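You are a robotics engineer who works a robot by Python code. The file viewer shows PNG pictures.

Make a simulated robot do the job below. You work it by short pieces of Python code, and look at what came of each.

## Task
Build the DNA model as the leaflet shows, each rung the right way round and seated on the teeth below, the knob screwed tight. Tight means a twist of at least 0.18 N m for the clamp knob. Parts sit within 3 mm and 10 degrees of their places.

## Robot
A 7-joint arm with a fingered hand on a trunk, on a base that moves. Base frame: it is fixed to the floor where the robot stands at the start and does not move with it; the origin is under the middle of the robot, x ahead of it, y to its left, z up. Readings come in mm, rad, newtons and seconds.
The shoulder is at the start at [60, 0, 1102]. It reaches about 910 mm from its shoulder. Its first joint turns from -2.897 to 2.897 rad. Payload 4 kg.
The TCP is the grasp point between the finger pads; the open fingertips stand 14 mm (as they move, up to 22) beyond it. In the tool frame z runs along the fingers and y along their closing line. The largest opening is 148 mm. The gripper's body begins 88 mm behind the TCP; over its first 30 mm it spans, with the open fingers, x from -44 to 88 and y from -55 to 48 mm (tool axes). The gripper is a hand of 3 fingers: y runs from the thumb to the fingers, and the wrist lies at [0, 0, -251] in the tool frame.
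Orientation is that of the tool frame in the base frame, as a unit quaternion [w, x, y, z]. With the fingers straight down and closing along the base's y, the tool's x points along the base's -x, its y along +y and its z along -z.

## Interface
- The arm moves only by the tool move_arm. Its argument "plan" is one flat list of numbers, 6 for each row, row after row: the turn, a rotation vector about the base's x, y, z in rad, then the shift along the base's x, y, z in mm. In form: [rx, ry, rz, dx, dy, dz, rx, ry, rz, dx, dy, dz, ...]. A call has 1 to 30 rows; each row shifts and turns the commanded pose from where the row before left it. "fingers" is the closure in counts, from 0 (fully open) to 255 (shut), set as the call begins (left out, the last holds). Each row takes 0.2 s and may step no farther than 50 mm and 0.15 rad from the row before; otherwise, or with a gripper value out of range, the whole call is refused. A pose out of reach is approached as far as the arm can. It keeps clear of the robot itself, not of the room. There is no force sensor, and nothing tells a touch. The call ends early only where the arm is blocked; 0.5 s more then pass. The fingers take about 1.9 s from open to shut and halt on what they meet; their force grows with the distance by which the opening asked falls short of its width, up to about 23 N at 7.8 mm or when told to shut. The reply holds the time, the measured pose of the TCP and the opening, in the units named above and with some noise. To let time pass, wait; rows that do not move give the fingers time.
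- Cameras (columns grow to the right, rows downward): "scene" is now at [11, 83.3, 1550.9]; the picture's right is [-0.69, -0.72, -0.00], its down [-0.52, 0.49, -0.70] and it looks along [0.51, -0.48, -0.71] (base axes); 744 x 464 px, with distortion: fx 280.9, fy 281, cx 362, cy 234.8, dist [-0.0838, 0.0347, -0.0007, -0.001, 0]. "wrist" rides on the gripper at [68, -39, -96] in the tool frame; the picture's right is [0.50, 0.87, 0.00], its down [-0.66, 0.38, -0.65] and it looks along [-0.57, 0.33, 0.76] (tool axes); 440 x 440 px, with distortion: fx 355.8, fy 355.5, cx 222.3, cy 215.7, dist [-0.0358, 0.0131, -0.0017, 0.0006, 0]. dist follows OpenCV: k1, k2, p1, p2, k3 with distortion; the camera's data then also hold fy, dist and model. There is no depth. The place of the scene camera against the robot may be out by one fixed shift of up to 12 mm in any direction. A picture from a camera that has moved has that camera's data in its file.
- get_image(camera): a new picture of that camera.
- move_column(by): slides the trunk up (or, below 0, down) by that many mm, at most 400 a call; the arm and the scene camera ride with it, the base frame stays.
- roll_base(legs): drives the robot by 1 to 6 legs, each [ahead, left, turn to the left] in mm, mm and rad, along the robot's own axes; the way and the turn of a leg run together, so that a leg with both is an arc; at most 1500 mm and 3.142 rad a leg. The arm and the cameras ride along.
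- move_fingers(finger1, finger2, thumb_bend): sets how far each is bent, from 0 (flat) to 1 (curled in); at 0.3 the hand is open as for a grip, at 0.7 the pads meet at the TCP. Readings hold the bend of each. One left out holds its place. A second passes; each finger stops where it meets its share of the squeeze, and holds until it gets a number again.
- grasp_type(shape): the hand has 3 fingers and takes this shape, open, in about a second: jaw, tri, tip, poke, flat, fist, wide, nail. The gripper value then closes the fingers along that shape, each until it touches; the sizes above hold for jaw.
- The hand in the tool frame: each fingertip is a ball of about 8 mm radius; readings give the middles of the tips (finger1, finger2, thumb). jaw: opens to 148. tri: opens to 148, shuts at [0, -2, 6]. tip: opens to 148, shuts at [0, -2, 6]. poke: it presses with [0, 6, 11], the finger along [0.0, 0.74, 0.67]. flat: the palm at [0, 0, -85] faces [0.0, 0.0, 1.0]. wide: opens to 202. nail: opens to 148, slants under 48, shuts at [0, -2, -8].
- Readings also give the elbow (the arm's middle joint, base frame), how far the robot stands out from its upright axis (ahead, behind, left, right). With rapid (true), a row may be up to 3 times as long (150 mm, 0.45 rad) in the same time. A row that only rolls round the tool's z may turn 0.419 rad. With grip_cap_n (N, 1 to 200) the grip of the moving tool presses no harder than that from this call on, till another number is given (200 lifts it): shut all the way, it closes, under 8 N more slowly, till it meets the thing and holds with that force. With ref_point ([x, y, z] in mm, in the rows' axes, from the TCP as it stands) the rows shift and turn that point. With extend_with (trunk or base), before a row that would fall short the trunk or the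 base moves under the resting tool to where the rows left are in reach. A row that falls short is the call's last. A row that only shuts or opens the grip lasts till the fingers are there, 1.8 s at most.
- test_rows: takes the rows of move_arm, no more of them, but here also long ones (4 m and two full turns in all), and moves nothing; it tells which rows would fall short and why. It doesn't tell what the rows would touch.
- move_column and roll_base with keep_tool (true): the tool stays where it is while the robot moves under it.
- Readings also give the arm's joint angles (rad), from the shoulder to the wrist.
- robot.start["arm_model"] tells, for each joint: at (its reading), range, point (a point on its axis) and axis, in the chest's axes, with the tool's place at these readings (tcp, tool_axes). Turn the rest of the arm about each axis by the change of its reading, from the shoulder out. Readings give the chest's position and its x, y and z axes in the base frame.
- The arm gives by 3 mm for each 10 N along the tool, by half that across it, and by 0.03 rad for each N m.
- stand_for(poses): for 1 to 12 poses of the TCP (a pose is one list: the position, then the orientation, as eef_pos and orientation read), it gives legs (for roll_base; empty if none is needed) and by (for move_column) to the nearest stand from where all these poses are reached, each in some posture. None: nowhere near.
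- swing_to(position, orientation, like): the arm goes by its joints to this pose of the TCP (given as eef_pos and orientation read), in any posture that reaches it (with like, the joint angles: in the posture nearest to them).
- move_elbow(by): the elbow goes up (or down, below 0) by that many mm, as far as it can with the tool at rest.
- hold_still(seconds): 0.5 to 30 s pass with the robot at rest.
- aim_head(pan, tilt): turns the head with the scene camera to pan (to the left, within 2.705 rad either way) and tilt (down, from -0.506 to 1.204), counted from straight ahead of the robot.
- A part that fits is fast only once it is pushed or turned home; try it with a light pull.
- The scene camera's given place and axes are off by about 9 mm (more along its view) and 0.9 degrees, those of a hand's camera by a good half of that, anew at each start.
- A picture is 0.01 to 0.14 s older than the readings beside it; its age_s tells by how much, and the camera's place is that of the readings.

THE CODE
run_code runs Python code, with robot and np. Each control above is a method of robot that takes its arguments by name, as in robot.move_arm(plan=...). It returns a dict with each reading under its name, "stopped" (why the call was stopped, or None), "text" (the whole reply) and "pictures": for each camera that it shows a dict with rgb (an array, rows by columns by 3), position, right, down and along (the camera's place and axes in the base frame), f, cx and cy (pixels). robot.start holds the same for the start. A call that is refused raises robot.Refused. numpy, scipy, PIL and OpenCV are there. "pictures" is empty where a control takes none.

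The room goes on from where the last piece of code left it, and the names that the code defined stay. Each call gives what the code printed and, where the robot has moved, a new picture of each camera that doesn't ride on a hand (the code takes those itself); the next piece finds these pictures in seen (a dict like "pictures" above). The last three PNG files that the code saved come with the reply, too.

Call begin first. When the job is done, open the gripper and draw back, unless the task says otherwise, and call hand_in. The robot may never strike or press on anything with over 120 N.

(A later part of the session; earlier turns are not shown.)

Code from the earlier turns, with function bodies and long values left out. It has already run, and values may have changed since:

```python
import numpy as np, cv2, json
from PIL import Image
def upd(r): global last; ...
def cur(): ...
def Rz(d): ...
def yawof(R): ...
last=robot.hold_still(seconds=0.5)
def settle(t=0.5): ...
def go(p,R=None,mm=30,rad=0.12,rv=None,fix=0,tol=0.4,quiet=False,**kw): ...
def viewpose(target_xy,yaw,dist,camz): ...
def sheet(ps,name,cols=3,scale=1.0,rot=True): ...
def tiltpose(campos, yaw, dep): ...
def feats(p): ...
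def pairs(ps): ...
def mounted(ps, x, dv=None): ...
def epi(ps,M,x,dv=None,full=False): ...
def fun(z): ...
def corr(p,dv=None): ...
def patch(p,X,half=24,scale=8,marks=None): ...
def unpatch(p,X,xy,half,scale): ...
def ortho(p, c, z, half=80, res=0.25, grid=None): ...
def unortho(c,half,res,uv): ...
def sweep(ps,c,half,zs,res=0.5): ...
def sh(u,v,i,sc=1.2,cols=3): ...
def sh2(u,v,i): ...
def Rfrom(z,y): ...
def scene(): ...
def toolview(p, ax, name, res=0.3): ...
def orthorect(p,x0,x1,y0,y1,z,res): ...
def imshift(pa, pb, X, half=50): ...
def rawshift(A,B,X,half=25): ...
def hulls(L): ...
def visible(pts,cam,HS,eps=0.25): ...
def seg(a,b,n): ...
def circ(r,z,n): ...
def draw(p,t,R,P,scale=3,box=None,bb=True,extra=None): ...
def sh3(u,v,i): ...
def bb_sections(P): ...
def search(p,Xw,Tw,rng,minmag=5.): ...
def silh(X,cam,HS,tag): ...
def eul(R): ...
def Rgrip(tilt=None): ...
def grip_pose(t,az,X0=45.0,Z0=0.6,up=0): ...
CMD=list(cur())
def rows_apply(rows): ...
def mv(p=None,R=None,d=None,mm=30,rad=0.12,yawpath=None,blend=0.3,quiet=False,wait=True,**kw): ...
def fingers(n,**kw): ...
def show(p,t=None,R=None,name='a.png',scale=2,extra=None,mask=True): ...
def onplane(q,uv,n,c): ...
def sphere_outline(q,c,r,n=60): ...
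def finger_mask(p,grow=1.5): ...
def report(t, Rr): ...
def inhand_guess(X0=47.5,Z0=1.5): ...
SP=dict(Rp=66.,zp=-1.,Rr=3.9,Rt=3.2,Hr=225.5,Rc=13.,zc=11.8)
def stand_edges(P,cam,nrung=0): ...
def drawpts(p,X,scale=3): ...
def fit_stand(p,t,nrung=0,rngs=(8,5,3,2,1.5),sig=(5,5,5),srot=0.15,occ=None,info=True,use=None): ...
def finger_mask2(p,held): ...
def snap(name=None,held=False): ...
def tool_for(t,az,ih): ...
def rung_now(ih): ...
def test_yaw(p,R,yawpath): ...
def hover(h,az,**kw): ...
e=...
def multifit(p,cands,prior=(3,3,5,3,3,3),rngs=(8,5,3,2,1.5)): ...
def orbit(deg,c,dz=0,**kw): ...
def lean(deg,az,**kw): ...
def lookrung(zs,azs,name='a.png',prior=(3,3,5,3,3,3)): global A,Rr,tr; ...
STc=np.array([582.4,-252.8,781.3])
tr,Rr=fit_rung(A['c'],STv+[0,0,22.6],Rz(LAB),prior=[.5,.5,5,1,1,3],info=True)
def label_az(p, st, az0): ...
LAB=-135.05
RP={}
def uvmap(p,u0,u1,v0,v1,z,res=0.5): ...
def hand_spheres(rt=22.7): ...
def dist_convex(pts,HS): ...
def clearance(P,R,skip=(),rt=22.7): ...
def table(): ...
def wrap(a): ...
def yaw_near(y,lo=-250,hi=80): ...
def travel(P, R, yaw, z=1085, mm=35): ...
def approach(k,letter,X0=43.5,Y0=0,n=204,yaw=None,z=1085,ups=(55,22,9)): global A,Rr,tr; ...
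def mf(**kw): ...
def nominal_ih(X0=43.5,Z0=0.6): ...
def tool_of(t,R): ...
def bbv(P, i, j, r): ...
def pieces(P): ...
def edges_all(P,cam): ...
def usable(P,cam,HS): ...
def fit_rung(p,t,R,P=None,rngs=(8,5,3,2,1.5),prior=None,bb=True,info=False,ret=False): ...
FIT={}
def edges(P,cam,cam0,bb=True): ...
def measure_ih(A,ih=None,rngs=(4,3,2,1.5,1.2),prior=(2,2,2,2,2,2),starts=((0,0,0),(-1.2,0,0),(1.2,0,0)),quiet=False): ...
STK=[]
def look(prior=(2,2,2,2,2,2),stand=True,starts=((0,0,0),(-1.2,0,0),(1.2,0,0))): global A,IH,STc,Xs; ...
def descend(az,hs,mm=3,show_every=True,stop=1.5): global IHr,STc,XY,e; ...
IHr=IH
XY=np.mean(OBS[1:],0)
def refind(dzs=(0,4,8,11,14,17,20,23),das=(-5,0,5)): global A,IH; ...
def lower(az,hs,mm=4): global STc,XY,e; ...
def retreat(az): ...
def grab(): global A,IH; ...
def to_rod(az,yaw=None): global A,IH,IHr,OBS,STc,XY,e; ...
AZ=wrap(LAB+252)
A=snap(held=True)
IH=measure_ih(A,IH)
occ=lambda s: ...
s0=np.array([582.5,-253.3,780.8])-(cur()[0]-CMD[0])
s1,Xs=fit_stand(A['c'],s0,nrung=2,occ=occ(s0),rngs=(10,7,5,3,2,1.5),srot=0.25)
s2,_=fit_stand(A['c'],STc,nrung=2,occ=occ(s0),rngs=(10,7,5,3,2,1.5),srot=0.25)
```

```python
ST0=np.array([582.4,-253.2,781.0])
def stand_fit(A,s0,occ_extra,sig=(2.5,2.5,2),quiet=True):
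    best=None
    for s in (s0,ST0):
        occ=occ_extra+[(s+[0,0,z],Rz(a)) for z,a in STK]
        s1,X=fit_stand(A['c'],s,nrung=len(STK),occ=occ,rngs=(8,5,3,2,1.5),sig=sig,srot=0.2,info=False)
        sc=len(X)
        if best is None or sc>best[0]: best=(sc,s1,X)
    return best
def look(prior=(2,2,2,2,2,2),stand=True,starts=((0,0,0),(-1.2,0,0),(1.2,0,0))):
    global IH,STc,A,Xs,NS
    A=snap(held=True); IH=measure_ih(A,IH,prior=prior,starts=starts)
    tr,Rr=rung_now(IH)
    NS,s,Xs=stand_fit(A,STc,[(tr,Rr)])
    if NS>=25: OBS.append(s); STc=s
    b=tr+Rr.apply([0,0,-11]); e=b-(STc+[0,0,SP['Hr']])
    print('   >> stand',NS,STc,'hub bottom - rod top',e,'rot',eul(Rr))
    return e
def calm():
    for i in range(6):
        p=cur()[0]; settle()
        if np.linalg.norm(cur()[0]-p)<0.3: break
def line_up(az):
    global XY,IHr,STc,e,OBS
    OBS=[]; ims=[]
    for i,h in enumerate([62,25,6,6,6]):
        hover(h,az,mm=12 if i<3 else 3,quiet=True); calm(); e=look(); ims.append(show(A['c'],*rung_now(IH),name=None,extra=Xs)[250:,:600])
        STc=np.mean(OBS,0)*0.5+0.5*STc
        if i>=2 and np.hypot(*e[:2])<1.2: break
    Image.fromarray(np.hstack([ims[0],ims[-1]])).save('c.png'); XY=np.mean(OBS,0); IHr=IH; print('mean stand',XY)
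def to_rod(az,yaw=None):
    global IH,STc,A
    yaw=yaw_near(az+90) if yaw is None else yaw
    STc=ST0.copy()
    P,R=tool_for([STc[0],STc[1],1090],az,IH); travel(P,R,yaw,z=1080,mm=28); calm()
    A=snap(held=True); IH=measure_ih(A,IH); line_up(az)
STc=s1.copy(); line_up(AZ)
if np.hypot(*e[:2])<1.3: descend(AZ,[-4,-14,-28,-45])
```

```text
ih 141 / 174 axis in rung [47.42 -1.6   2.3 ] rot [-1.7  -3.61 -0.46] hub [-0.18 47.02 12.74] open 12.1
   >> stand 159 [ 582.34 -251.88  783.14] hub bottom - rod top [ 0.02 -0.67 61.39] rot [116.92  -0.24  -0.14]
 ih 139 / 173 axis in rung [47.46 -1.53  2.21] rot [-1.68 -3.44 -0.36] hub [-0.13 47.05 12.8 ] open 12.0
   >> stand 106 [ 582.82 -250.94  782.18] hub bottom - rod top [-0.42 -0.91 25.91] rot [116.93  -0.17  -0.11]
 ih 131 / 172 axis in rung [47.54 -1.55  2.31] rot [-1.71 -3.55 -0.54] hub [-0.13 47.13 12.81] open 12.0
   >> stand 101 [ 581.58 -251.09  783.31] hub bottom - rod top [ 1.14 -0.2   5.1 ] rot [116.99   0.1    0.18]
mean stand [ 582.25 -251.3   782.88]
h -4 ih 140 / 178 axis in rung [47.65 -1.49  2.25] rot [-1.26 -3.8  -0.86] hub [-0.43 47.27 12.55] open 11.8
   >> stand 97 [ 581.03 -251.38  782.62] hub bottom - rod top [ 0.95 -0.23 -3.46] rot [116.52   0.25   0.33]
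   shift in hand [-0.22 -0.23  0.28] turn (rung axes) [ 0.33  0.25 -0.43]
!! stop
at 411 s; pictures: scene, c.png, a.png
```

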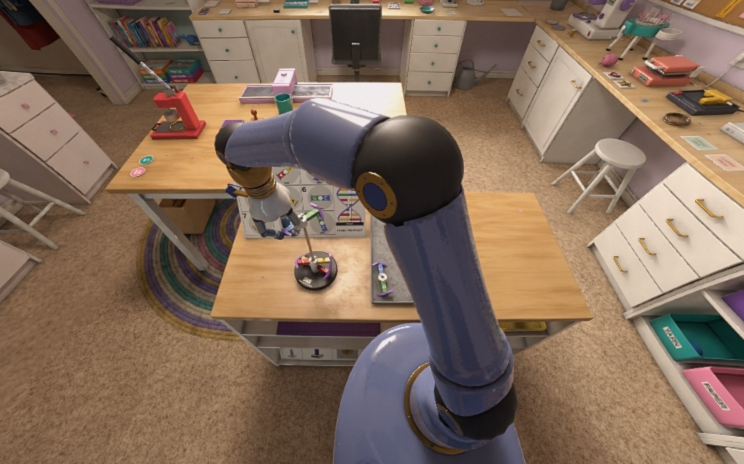

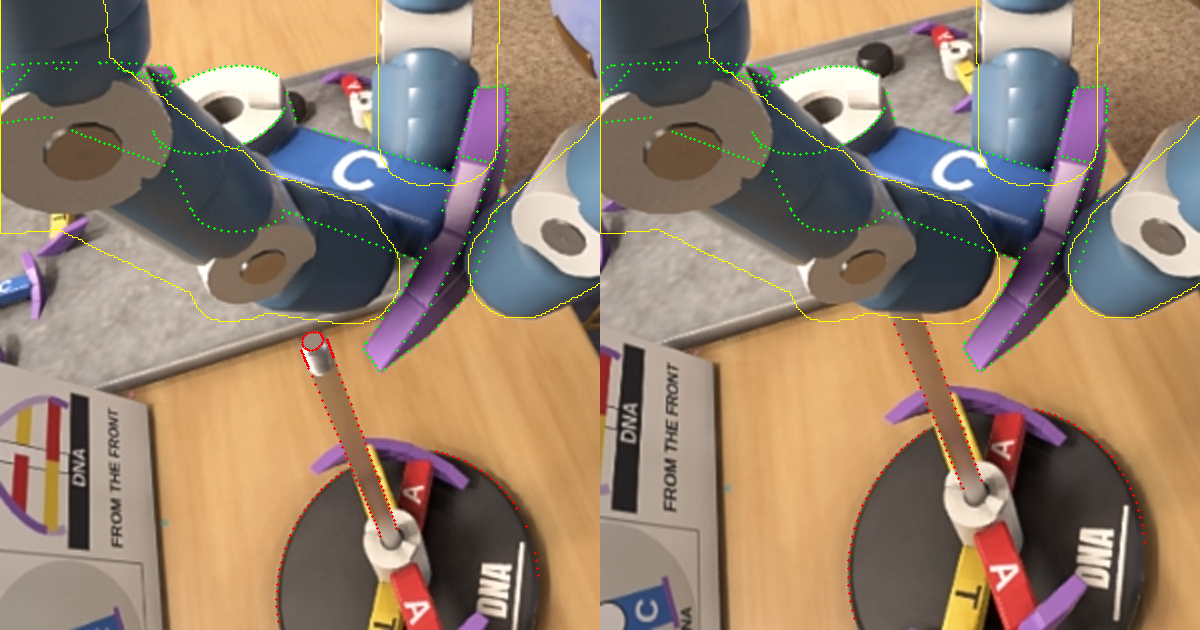

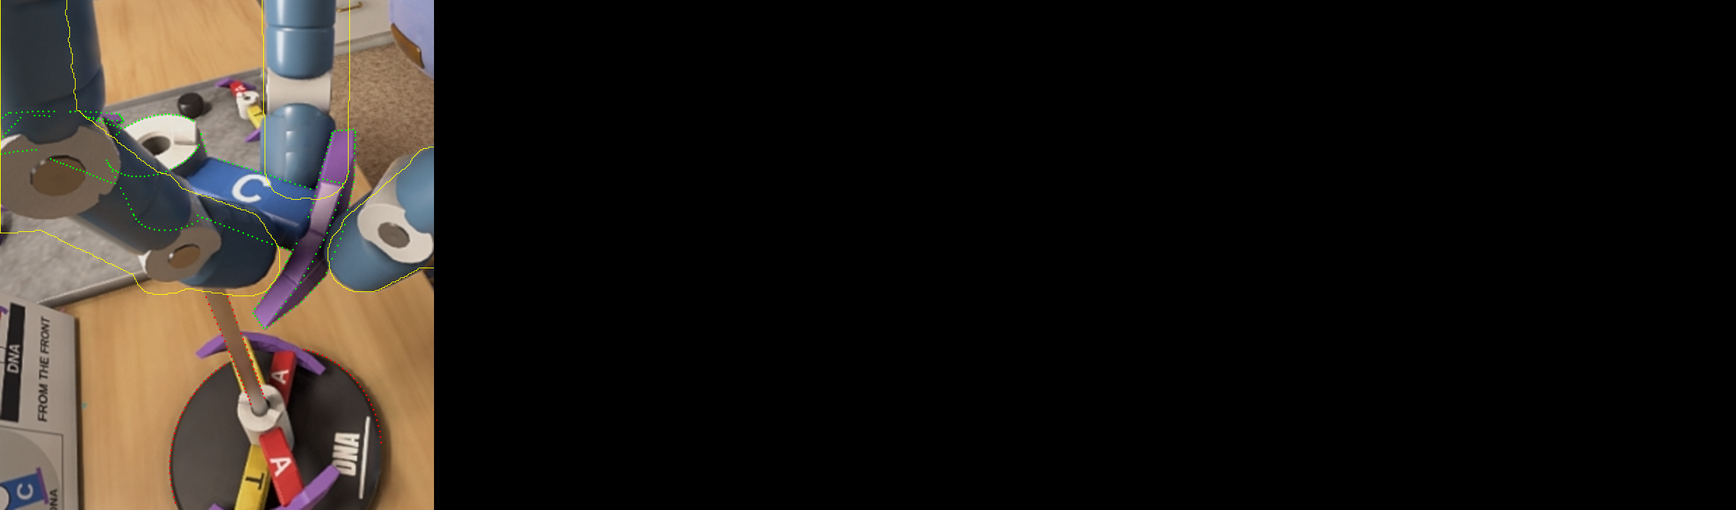

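```python
def descend(az,hs,mm=3,stop=1.5):
    global e,STc,XY,IHr,Hnow
    ims=[]; ok=True
    for h in hs:
        P,R=tool_for(np.r_[XY[:2],XY[2]+SP['Hr']+11+h],az,IHr); mv(P,R,mm=mm,blend=0,quiet=True); Hnow=h
        print('h',h,end=''); e=look(stand=True)
        dsh=CMD[1].apply(IH[0]-IHr[0]); drot=np.degrees((IHr[1].inv()*IH[1]).as_rotvec()); print('   shift in hand',dsh,'turn',drot)
        ims.append(show(A['c'],*rung_now(IH),name=None,extra=Xs)[150:,:620])
        XY=XY*0.7+0.3*STc
        if dsh[2]>stop or FIT['good']<95: print('!! stop'); ok=False; break
    sheet(ims[-3:],'a.png',3,0.8,rot=False); return ok
HSEAT=lambda: -SP['Hr']+STK[-1][0]+21.7-11
print(HSEAT())
ok=descend(AZ,[-14,-28,-45,-63,-81,-99,-117,-135,-150,HSEAT()+8])
```

```text
-170.76840978315886
h -14 ih 94 / 138 axis in rung [47.57 -1.58  2.34] rot [-1.78 -8.67  1.06] hub [-0.19 47.58  8.62] open 11.7
   >> stand 90 [ 582.35 -250.45  780.73] hub bottom - rod top [ 0.15 -1.73 -7.66] rot [116.78   5.16  -1.44]
   shift in hand [-0.07 -0.09  4.22] turn [-1.43  5.16 -0.1 ]
!! stop
at 413 s; pictures: scene, a.png
```

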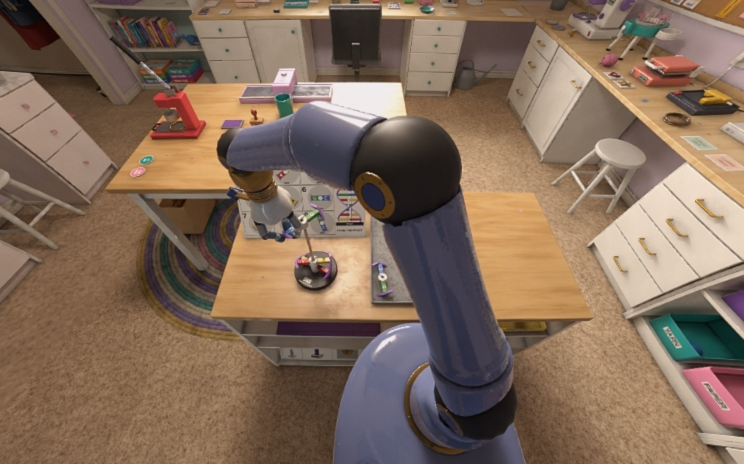

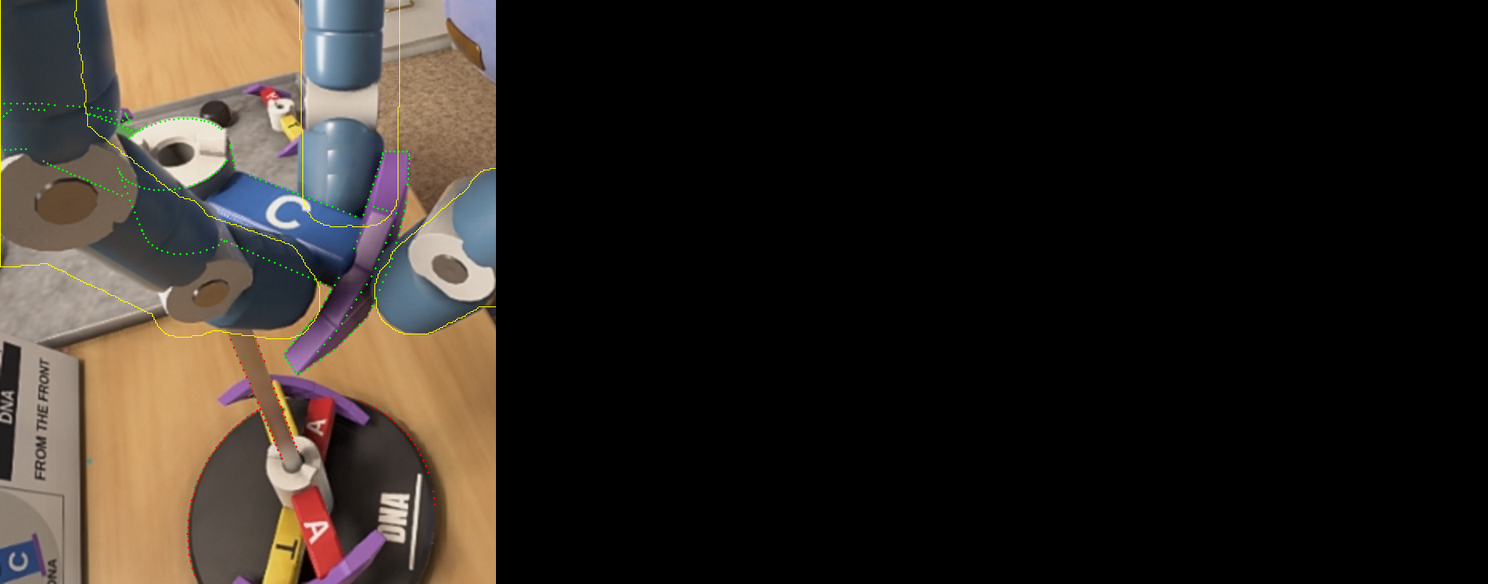

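```python
ims=[]
for dz in [4,4]:
    mv(d=[0,0,dz],mm=2,blend=0,quiet=True); e=look(prior=(3,3,3,2,2,2)); ims.append(show(A['c'],*rung_now(IH),name=None,extra=Xs)[150:,:620])
sheet(ims,'a.png',2,1,rot=False)
```

```text
ih 141 / 173 axis in rung [47.79 -1.45  2.31] rot [-0.39 -5.87 -0.71] hub [-1.09 47.61 10.91] open 12.0
   >> stand 95 [ 581.92 -251.3   781.51] hub bottom - rod top [-0.64 -1.13 -6.77] rot [115.64   2.32   0.18]
 ih 139 / 177 axis in rung [47.74 -1.43  2.16] rot [-0.95 -4.29 -0.64] hub [-0.62 47.42 12.07] open 12.0
   >> stand 95 [ 582.68 -251.82  781.81] hub bottom - rod top [-1.12 -0.06 -4.25] rot [116.2    0.74   0.11]
at 416 s; pictures: scene, a.png
```

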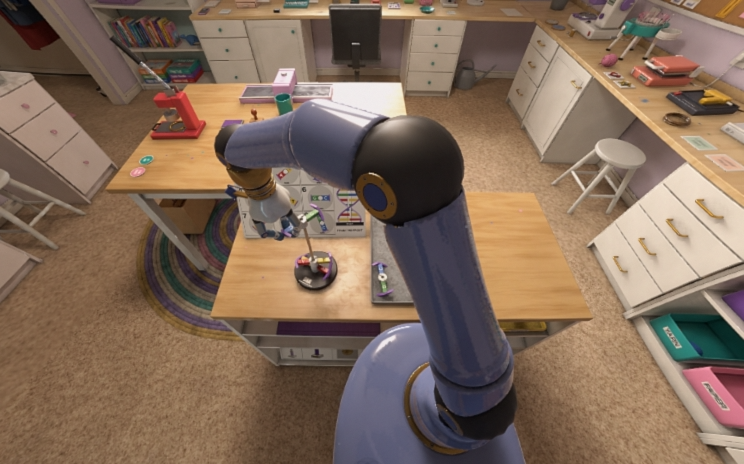

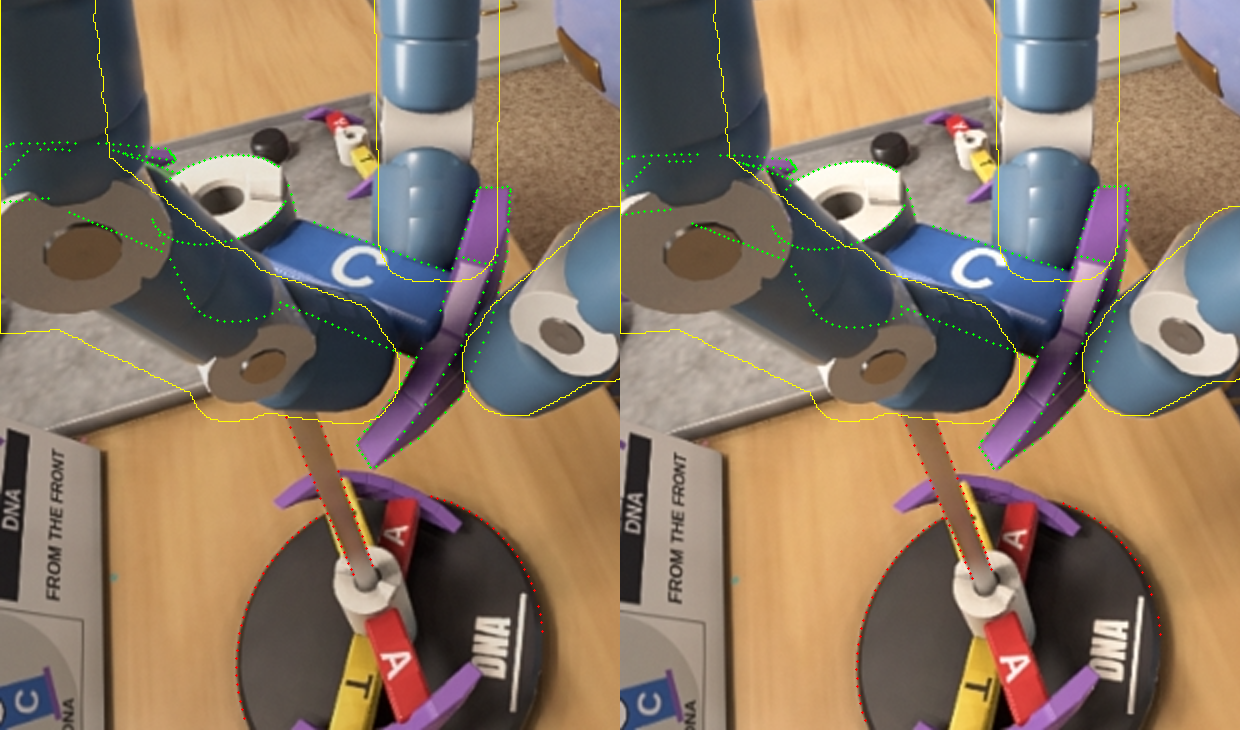

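```python
BIAS=np.array([-0.9,0.9,0])
def rod_target(h,az,ih):
    P,R=tool_for(np.r_[XY[:2],XY[2]+SP['Hr']+11+h],az,ih); b=R.apply(BIAS); b[2]=0; return P+b,R
def descend(az,hs,mm=3,stop=1.5):
    global e,STc,XY,IHr,Hnow
    ims=[]; ok=True
    for h in hs:
        mv(*rod_target(h,az,IHr),mm=mm,blend=0,quiet=True); Hnow=h
        print('h',round(h),end=''); e=look(stand=True)
        dsh=CMD[1].apply(IH[0]-IHr[0]); drot=np.degrees((IHr[1].inv()*IH[1]).as_rotvec()); print('   shift in hand',dsh,'turn',drot)
        ims.append(show(A['c'],*rung_now(IH),name=None,extra=Xs)[150:,:620])
        XY=XY*0.7+0.3*STc
        if dsh[2]>stop or FIT['good']<95: print('!! stop'); ok=False; break
    sheet(ims[-3:],'a.png',3,0.8,rot=False); return ok
XY=np.array([582.1,-251.3,782.0])
mv(d=[0,0,3],mm=2,blend=0,quiet=True); e=look(); IHr=IH
ok=descend(AZ,[-3,-8,-14,-28,-45])
```

```text
ih 137 / 173 axis in rung [47.72 -1.45  2.15] rot [-1.43 -4.19 -0.52] hub [-0.24 47.39 12.14] open 11.7
   >> stand 96 [ 581.61 -251.94  781.14] hub bottom - rod top [ 0.31  0.27 -0.64] rot [116.67   0.64  -0.01]
h -3 ih 138 / 172 axis in rung [47.75 -1.48  2.2 ] rot [-1.45 -4.19 -0.51] hub [-0.27 47.42 12.2 ] open 11.7
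   >> stand 98 [ 581.75 -252.02  781.18] hub bottom - rod top [-0.08 -0.51 -2.24] rot [116.96   0.    -0.01]
   shift in hand [-0.   -0.04 -0.05] turn [-0.01  0.    0.01]
h -8 ih 141 / 175 axis in rung [47.75 -1.46  2.16] rot [-1.43 -4.65 -0.58] hub [-0.25 47.47 11.78] open 11.7
   >> stand 97 [ 581.65 -252.03  780.74] hub bottom - rod top [-0.04 -0.82 -6.62] rot [116.96   0.46   0.07]
   shift in hand [ 0.02 -0.04  0.37] turn [0.07 0.46 0.01]
h -14 ih 142 / 178 axis in rung [47.78 -1.46  2.15] rot [-1.37 -4.14 -0.54] hub [-0.3  47.45 12.19] open 11.7
   >> stand 95 [ 581.74 -251.39  782.05] hub bottom - rod top [ -0.31  -1.55 -14.65] rot [116.89  -0.05   0.02]
   shift in hand [-0.03 -0.08 -0.04] turn [ 0.02 -0.05 -0.06]
h -28 ih 147 / 176 axis in rung [47.82 -1.46  2.17] rot [-0.67 -4.25 -0.36] hub [-0.89 47.49 12.12] open 11.7
   >> stand 112 [ 580.6  -251.64  780.57] hub bottom - rod top [  0.31  -1.5  -26.91] rot [116.18   0.06  -0.16]
   shift in hand [-0.54 -0.36  0.02] turn [-0.16  0.06 -0.77]
h -45 ih 134 / 173 axis in rung [47.85 -1.42  2.11] rot [-1.42 -4.04 -0.38] hub [-0.22 47.5  12.24] open 11.6
   >> stand 136 [ 581.68 -252.    780.99] hub bottom - rod top [ -0.55  -0.86 -44.77] rot [116.93  -0.15  -0.14]
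   shift in hand [ 0.07 -0.1  -0.09] turn [-0.14 -0.15 -0.02]
at 424 s; pictures: scene, a.png
```

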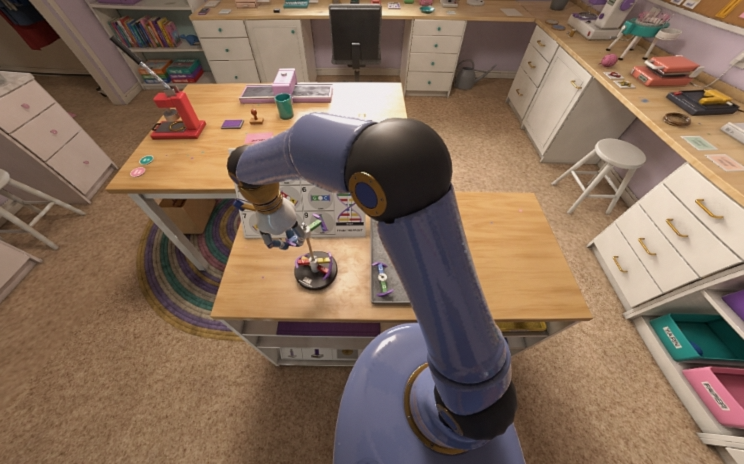

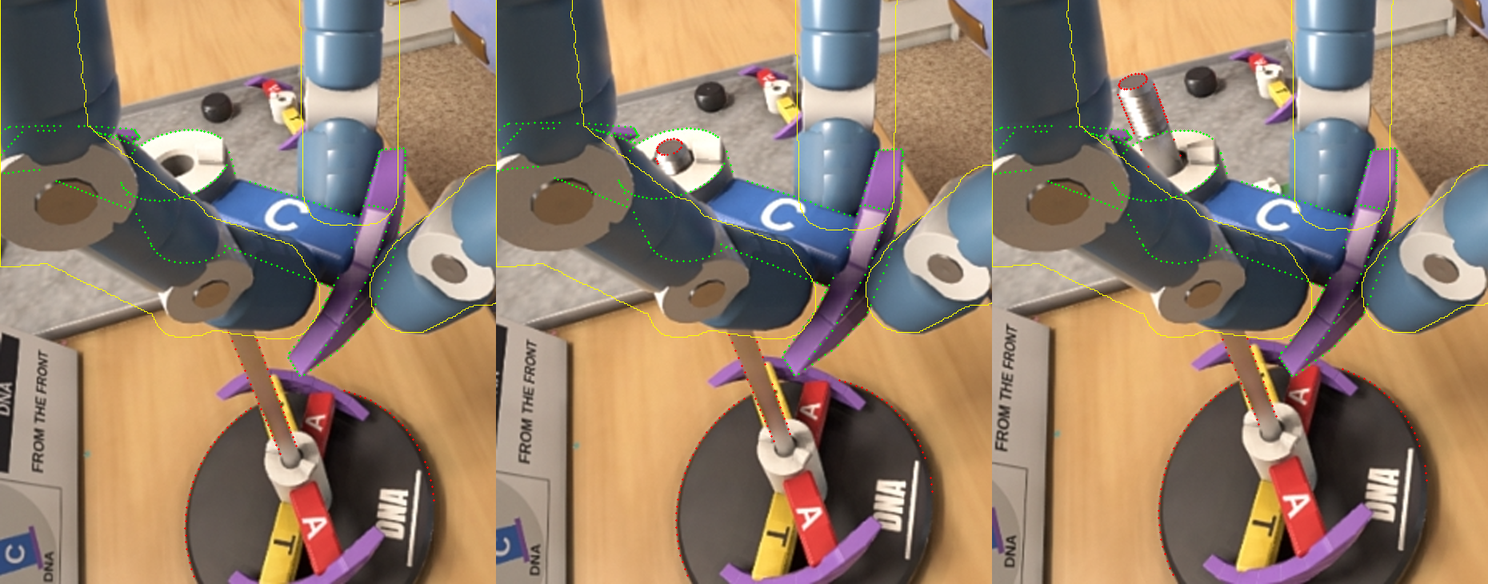

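```python
ok=descend(AZ,[-62,-79,-94,-101,-108,-115,-122,-136,-150,HSEAT()+8])
```

```text
h -62 ih 129 / 166 axis in rung [48.12 -1.36  2.04] rot [-1.46 -3.76 -0.49] hub [-0.12 47.75 12.43] open 11.5
   >> stand 116 [ 581.72 -252.02  780.44] hub bottom - rod top [ -0.37  -1.11 -61.49] rot [116.97  -0.43  -0.04]
   shift in hand [ 0.27 -0.29 -0.26] turn [-0.04 -0.43  0.02]
h -79 ih 131 / 163 axis in rung [48.02 -1.2   1.92] rot [-1.48 -3.74 -0.66] hub [ 0.05 47.66 12.32] open 11.4
   >> stand 98 [ 582.23 -250.78  780.77] hub bottom - rod top [ -0.74  -2.28 -78.94] rot [117.01  -0.46   0.13]
   shift in hand [ 0.39 -0.12 -0.15] turn [ 0.13 -0.46  0.06]
h -94 ih 126 / 167 axis in rung [48.01 -1.17  1.9 ] rot [-1.53 -3.67 -0.76] hub [ 0.12 47.64 12.35] open 11.4
   >> stand 78 [ 582.61 -251.86  780.3 ] hub bottom - rod top [ -0.89  -0.84 -93.57] rot [117.06  -0.52   0.22]
   shift in hand [ 0.44 -0.08 -0.18] turn [ 0.22 -0.52  0.11]
h -101 ih 130 / 165 axis in rung [47.96 -0.96  1.73] rot [-0.98 -3.9  -0.66] hub [-0.12 47.63 11.98] open 11.4
   >> stand 76 [ 582.45 -252.3   780.02] hub bottom - rod top [  -0.69   -0.62 -100.11] rot [116.51  -0.29   0.14]
   shift in hand [ 0.21 -0.15  0.18] turn [ 0.14 -0.29 -0.44]
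h -108 ih 130 / 166 axis in rung [47.87 -0.84  1.67] rot [-0.94 -3.81 -0.62] hub [-0.04 47.53 11.99] open 11.4
   >> stand 66 [ 582.05 -251.89  780.96] hub bottom - rod top [  -0.14   -1.09 -108.28] rot [116.46  -0.38   0.09]
   shift in hand [ 0.24 -0.02  0.16] turn [ 0.09 -0.38 -0.49]
h -115 ih 128 / 163 axis in rung [47.97 -0.93  1.7 ] rot [-0.88 -3.59 -0.64] hub [-0.17 47.61 12.21] open 11.3
   >> stand 61 [ 582.21 -252.42  779.86] hub bottom - rod top [  -0.43   -0.69 -114.26] rot [116.41  -0.6    0.11]
   shift in hand [ 0.16 -0.17 -0.05] turn [ 0.11 -0.6  -0.54]
h -122 ih 124 / 164 axis in rung [48.02 -0.91  1.67] rot [-0.97 -3.37 -0.65] hub [-0.08 47.63 12.37] open 11.3
   >> stand 56 [ 582.22 -252.59  780.22] hub bottom - rod top [  -0.33   -0.65 -122.01] rot [116.5   -0.82   0.12]
   shift in hand [ 0.26 -0.16 -0.21] turn [ 0.12 -0.82 -0.45]
h -136 ih 123 / 163 axis in rung [48.04 -0.87  1.7 ] rot [-0.86 -3.58 -0.63] hub [-0.13 47.68 12.23] open 11.2
   >> stand 53 [ 582.51 -252.39  780.81] hub bottom - rod top [  -0.6    -1.11 -136.52] rot [116.39  -0.62   0.1 ]
   shift in hand [ 0.23 -0.21 -0.06] turn [ 0.1  -0.62 -0.56]
h -150 ih 119 / 156 axis in rung [48.23 -0.88  1.56] rot [-1.49 -3.28 -0.65] hub [ 0.39 47.84 12.36] open 10.9
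   >> stand 52 [ 583.56 -253.35  780.17] hub bottom - rod top [  -1.04   -0.1  -149.85] rot [117.01  -0.92   0.11]
   shift in hand [ 0.77 -0.15 -0.18] turn [ 0.11 -0.92  0.06]
h -163 ih 111 / 155 axis in rung [48.23 -0.72  1.65] rot [-1.04 -3.34 -0.8 ] hub [ 0.17 47.83 12.4 ] open 10.9
   >> stand 47 [ 583.16 -253.23  779.93] hub bottom - rod top [  -0.47   -0.66 -162.52] rot [116.57  -0.86   0.27]
   shift in hand [ 0.58 -0.23 -0.22] turn [ 0.26 -0.86 -0.38]
at 442 s; pictures: scene, a.png
```

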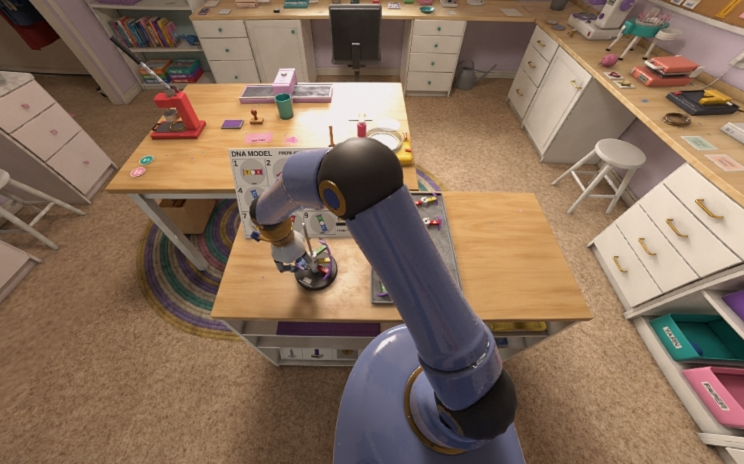

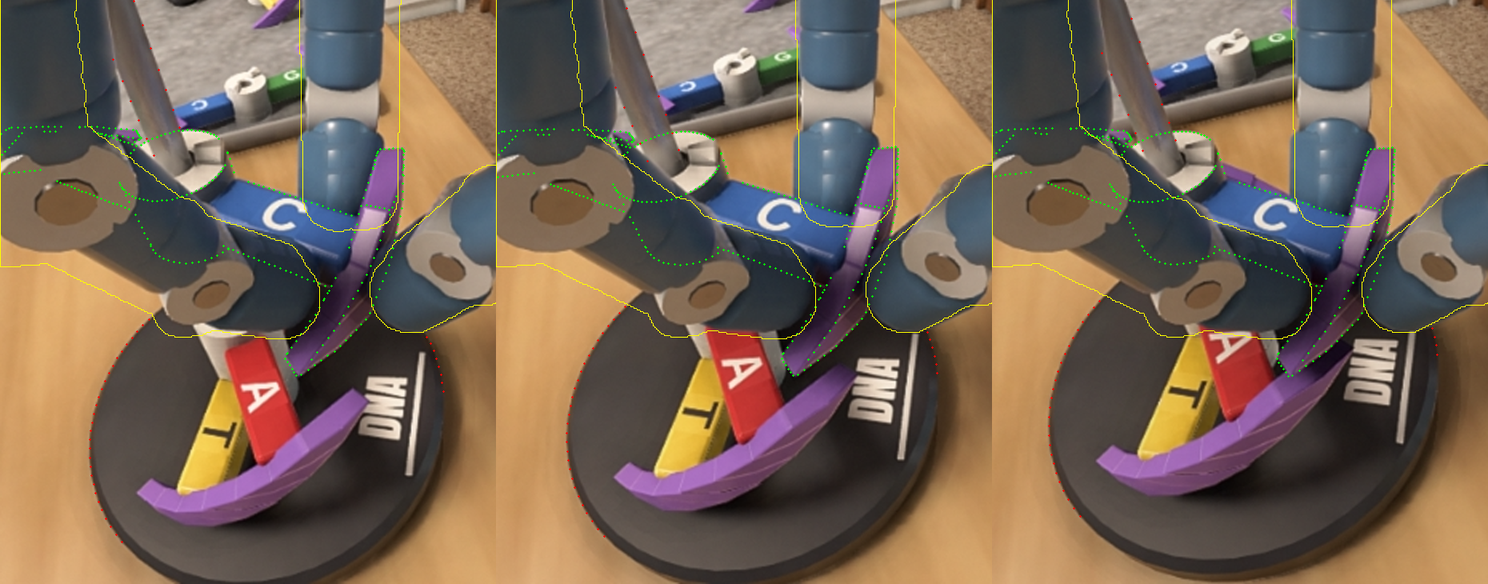

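```python
def seat_and_release(az):
    global STc
    descend(az,[HSEAT()-1.0],mm=2,stop=9)
    i1=show(A['c'],*rung_now(IH),name=None); z=rung_now(IH)[0][2]
    mf(thumb_bend=0.615); mf(finger1=0.62,finger2=0.62)
    i2=lookrung((z-1.5,z+1),(az-2,az+2),name=None)
    NS,s,X=stand_fit(A,STc,[(tr,Rr)])
    print('height over plate',tr[2]-s[2],tr[2]-XY[2],'expected',STK[-1][0]+21.7,'yaw err',wrap(eul(Rr)[0]-az))
    sheet([i1,i2],'a.png',2,0.8,rot=False)
seat_and_release(AZ)
```

```text
h -172 ih 127 / 161 axis in rung [48.48 -1.16  2.08] rot [-0.93 -4.47 -0.59] hub [-0.35 48.18 11.9 ] open 10.9
   >> stand 45 [ 583.33 -253.38  779.21] hub bottom - rod top [  -0.7    -1.37 -170.42] rot [116.46   0.28   0.07]
   shift in hand [ 0.23 -0.74  0.3 ] turn [ 0.07  0.27 -0.49]
bend [0.66, 0.66, 0.65] [[12.9, 9.4, 6.7], [-13.0, 9.0, 6.0], [-0.2, -19.2, 5.6]]
bend [0.62, 0.62, 0.61] [[19.7, 11.1, 6.8], [-20.3, 12.7, 6.0], [0.5, -24.9, 6.9]]
 best 168 of 209 [ 582.45 -253.3   845.57] [116.72  -0.12  -0.15]
 rung [ 582.45 -253.3   845.57] [116.72  -0.12  -0.15] hand in rung frame [47.16 -0.9   1.54] rot [-1.21 -4.07 -0.36]
height over plate 66.30324662009264 65.62499045035918 expected 65.8 yaw err -0.2312882345026992
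at 447 s; pictures: scene, a.png
```

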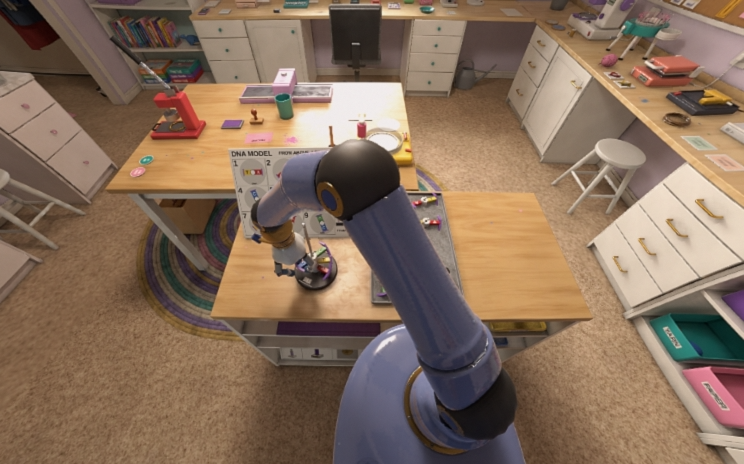

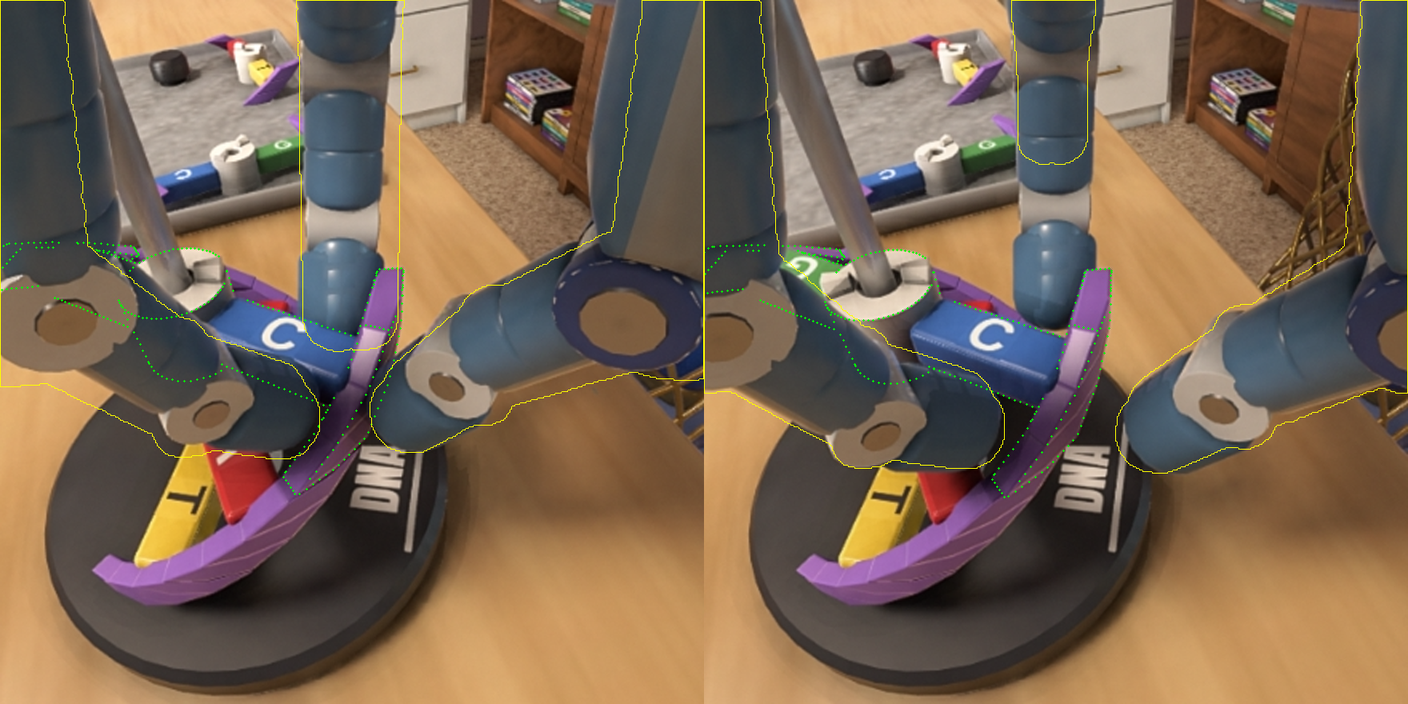

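```python
STK.append((66.0,wrap(eul(Rr)[0]))); del RP['r2']
def leave(az):
    h=Rr.inv().apply(CMD[0]+CMD[1].apply([0,0,6])-tr)
    P,R=grip_pose(tr,eul(Rr)[0],X0=43.0,Z0=h[2]+1); mv(P,R,mm=2,rad=0.03,blend=0,quiet=True); retreat(az)
leave(AZ)
table()
for Y0 in(0,-2,-3):
    L,t,a=RP['r3']; P,R=grip_pose(t,a,X0=43.5); print(Y0,clearance(P+Rz(a).apply([0,Y0,0]),R,('r3',))['rim'])
for k,az in[(4,LAB+108),(9,LAB+108),(5,LAB+144)]:
    P,R=grip_pose(ST0+[0,0,22.4+21.8*(k-1)],az,X0=46); print(k,'leaf',clearance(P,R)['leaf'])
```

```text
at [ 553.5 -200.9 1083.2] err [-2.39 -0.22 -1.8 ] rot [-0.23  0.09  0.2 ] q [-0.73, 0.435, 0.197, 1.447, -0.25, 1.304, 1.791] open 26.0
r1 A az -100 reach 358 {'rim': -2.3, 'knob': 4.2}
r1 T az 80 reach 304 {'r3': 10.9, 'rim': 1.7}
r3 C az -10 reach 452 {'rim': -0.1}
r3 G az 170 reach 286 {'rim': -1.1}
r6 A az -108 reach 592 {'rim': 1.6}
r6 T az 72 reach 575 {'r7': 4.7, 'r8': 3.7}
r7 A az 91 reach 648 {'r8': -1.9, 'r9': 8.2}
r7 T az -89 reach 716 {'r6': 7.8, 'rim': -0.7}
r8 G az -17 reach 727 {'r7': 3.7, 'r9': 7.3, 'rim': 1.8}
r8 C az 163 reach 559 {'r6': 7.7, 'r7': 14.7, 'r9': -2.3}
r9 C az -14 reach 753 {'r8': -2.0, 'rim': -3.9, 'leaf': -0.1}
r9 G az 166 reach 586 {'r8': 5.7, 'rim': 11.2, 'leaf': -4.4}
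0 -0.06760809563455794
-2 1.610422855771663
-3 2.355885395932452
4 leaf 83.41998550905564
9 leaf 137.91998550905564
5 leaf 92.665657769873
at 454 s; pictures: scene
```

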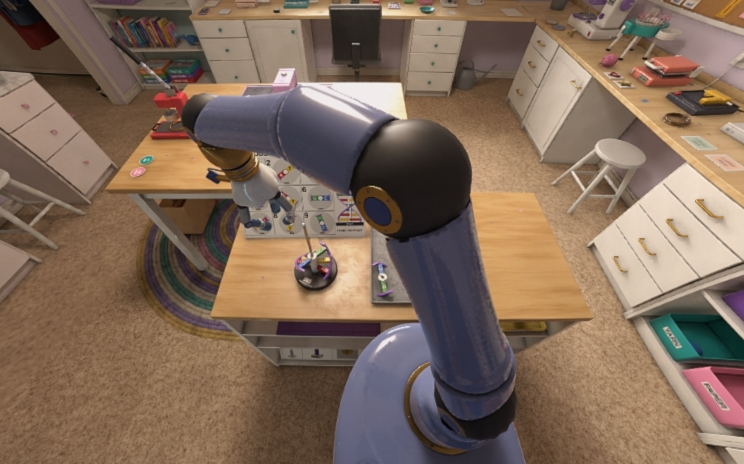

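```python
upd(robot.grasp_type(shape='jaw')) if last['shape']!='jaw' else None
approach('r3','C',Y0=-1.5,n=208,yaw=80.4)
print(last['joint angles'])
```

```text
fingers 208 27.2 [[17.7, 10.2, 6.0], [-19.1, 11.9, 5.7], [-0.1, -22.0, 6.3]]
at [ 533.4 -453.1 1085.3] err [-1.48 -0.35  0.3 ] rot [ 0.07  0.27 -0.11] q [0.279, 0.356, 0.654, 1.63, -0.178, 1.388, -2.854] open 27.2
at [ 532.2 -449.8  836.7] err [-2.68  2.95 -0.23] rot [ 0.07  0.27 -0.11] q [0.145, 0.759, 0.49, 1.878, -0.443, 0.785, -2.66] open 27.2
 fit n 171 med 0.21 inl 0.8 rung [ 492.34 -442.3   775.91] [-9.5  -0.16  0.05] hand in rung frame [41.94 -2.5  54.91] rot [-0.11  0.24 -0.04]
 fit n 166 med 0.23 inl 0.88 rung [ 491.51 -440.35  775.06] [-9.74 -0.01 -0.29] hand in rung frame [44.66 -3.22 23.52] rot [0.23 0.01 0.29]
 fit n 199 med 0.21 inl 0.85 rung [ 490.74 -439.3   774.65] [-9.96  0.02 -0.46] hand in rung frame [44.91 -3.02 10.44] rot [ 0.22 -0.02  0.46]
 fit n 180 med 0.26 inl 0.75 rung [ 490.25 -440.47  774.18] [-9.6   0.07 -0.38] hand in rung frame [44.33 -1.19  1.52] rot [-0.36 -0.07  0.38]
 fit n 178 med 0.26 inl 0.81 rung [ 490.03 -440.34  774.1 ] [-9.75  0.22 -0.45] hand in rung frame [44.08 -1.25  1.26] rot [ 0.15 -0.23  0.45]
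[0.096, 0.88, 0.431, 1.854, -0.511, 0.684, -2.616]
at 473 s; pictures: scene, a.png
```

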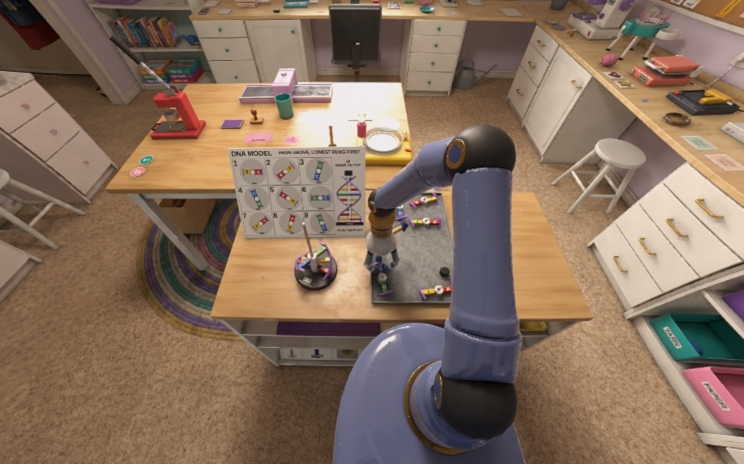

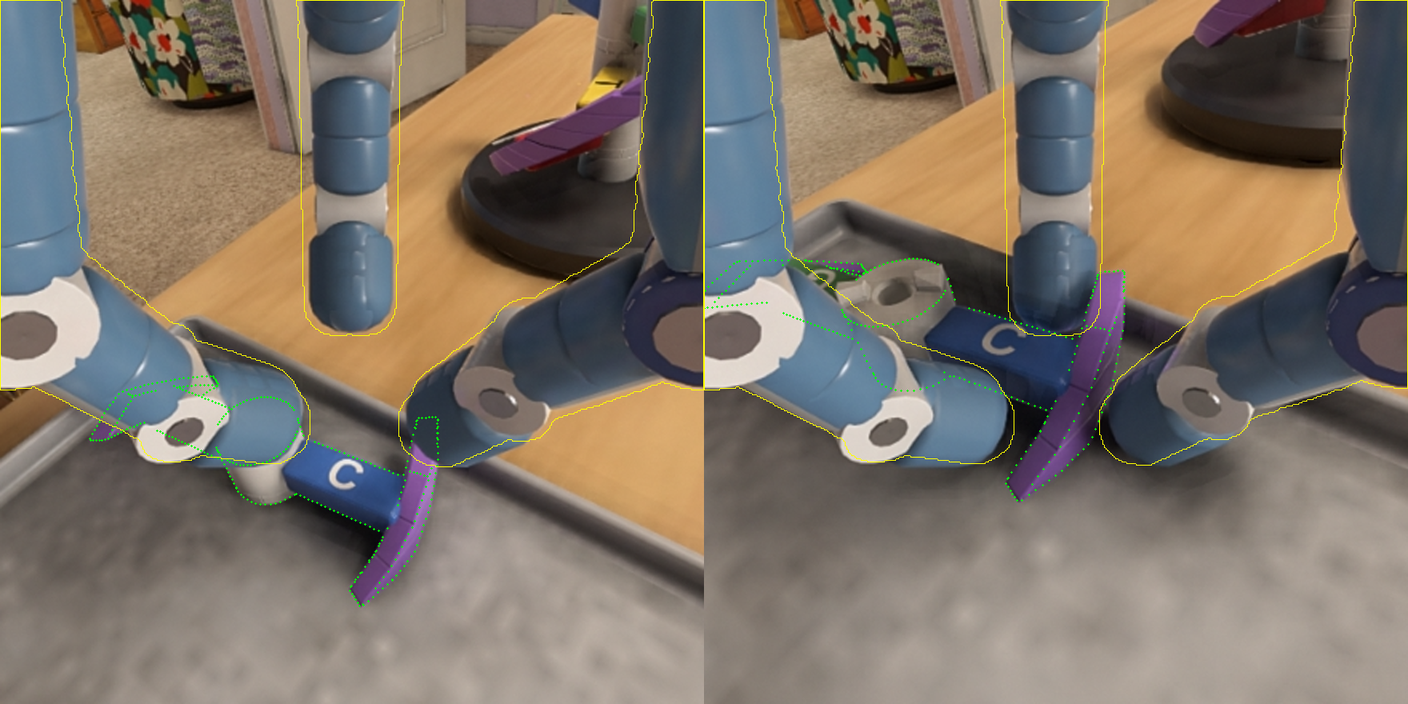

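```python
def grab(tb=0.66):
    global IH,A
    IH=tool_of(tr,Rr)
    mf(finger1=0.675,finger2=0.675); mf(thumb_bend=tb)
    t,R=IH; A=snap(held=True); IH=measure_ih(A,(t,R),starts=((0,0,0),(-1.5,0,0),(1.5,0,0),(0,-1.5,0),(0,1.5,0))); i1=show(A['tool'],*IH,None)
    mv(d=[0,0,30],mm=6,quiet=True); A=snap(held=True); IH=measure_ih(A,IH)
    sheet([i1,show(A['tool'],*IH,None)],'b.png',2,0.7,rot=False)
def line_up(az):
    global XY,IHr,STc,e,OBS
    OBS=[]; ims=[]; XY=STc.copy()
    for i,h in enumerate([62,25,6,6,6]):
        P,R=rod_target(h,az,IH); mv(P,R,mm=12 if i<3 else 3,quiet=True,blend=0); calm(); e=look(); ims.append(show(A['c'],*rung_now(IH),name=None,extra=Xs)[250:,:600])
        XY=np.mean(OBS,0)*0.5+0.5*STc
        e=e-CMD[1].apply(BIAS)*[1,1,0]
        if i>=2 and np.hypot(*e[:2])<1.1: break
    Image.fromarray(np.hstack([ims[0],ims[-1]])).save('c.png'); IHr=IH; print('mean stand',XY,'residual',e)
grab(); assert FIT['good']>90
AZ=wrap(LAB+108); to_rod(AZ)
```

```text
bend [0.66, 0.66, 0.62] [[12.7, 8.4, 7.5], [-13.3, 8.1, 6.5], [0.3, -22.4, 5.1]]
bend [0.66, 0.66, 0.66] [[12.7, 8.4, 7.5], [-13.3, 8.1, 6.5], [0.0, -18.8, 8.8]]
 ih 150 / 181 axis in rung [43.58 -1.23  1.38] rot [ 0.05 -0.86 -0.68] hub [-1.28 42.95 13.53] open 15.2
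 ih 47 / 70 axis in rung [44.37 -1.7   1.12] rot [ 0.01 -1.04  0.72] hub [-1.71 43.78 13.28] open 13.3
Traceback (most recent call last):
  File "code79", line 18, in <module>
    grab(); assert FIT['good']>90
                   ^^^^^^^^^^^^^^
AssertionError
at 478 s; pictures: scene, b.png
```

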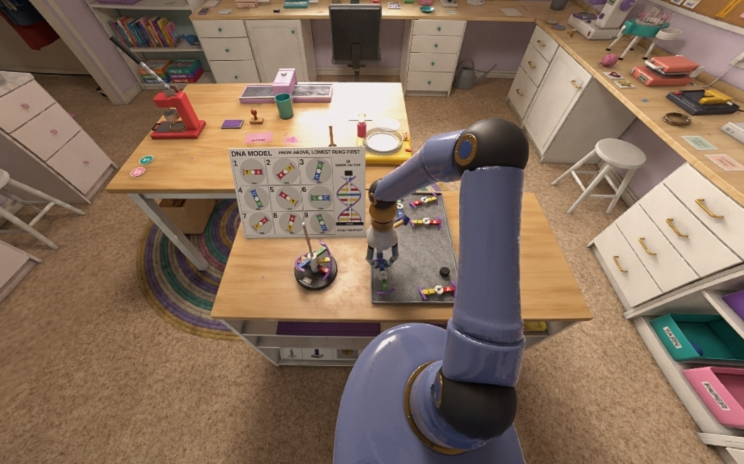

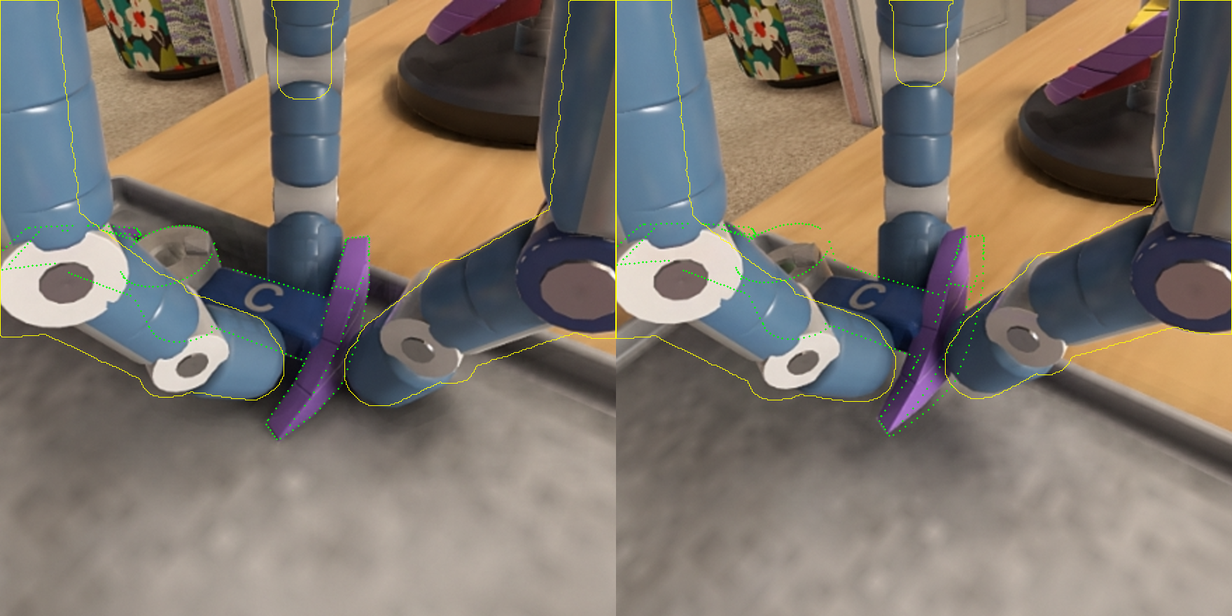

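```python
mv(d=[0,-2,-29],mm=3,blend=0)
mf(thumb_bend=0.615); mf(finger1=0.625,finger2=0.625)
A=snap(); tr,Rr=multifit(A['c'],[(tr+[dx,dy,0],Rr*Rz(da)) for dx in(-3,0) for dy in(-2,1) for da in(-3,3)],prior=(.5,.5,5,3,3,1.5)); report(tr,Rr); show(A['c'],tr,Rr);
```

```text
at [ 532.7 -451.4  781.9] err [-1.34 -0.09 -0.09] rot [0.03 0.16 0.06] q [0.105, 0.883, 0.436, 1.854, -0.517, 0.689, -2.618] open 12.7
bend [0.65, 0.65, 0.61] [[13.1, 9.6, 8.4], [-12.9, 9.0, 7.0], [-0.5, -22.0, 4.8]]
bend [0.62, 0.62, 0.6] [[18.0, 11.2, 5.4], [-18.9, 11.7, 6.2], [-0.7, -25.3, 6.6]]
 best 146 of 177 [ 488.45 -442.01  774.67] [-9.87  0.3  -0.74]
 rung [ 488.45 -442.01  774.67] [-9.87  0.3  -0.74] hand in rung frame [45.56 -1.38  1.62] rot [ 0.29 -0.27  0.7 ]
at 484 s; pictures: scene, a.png
```

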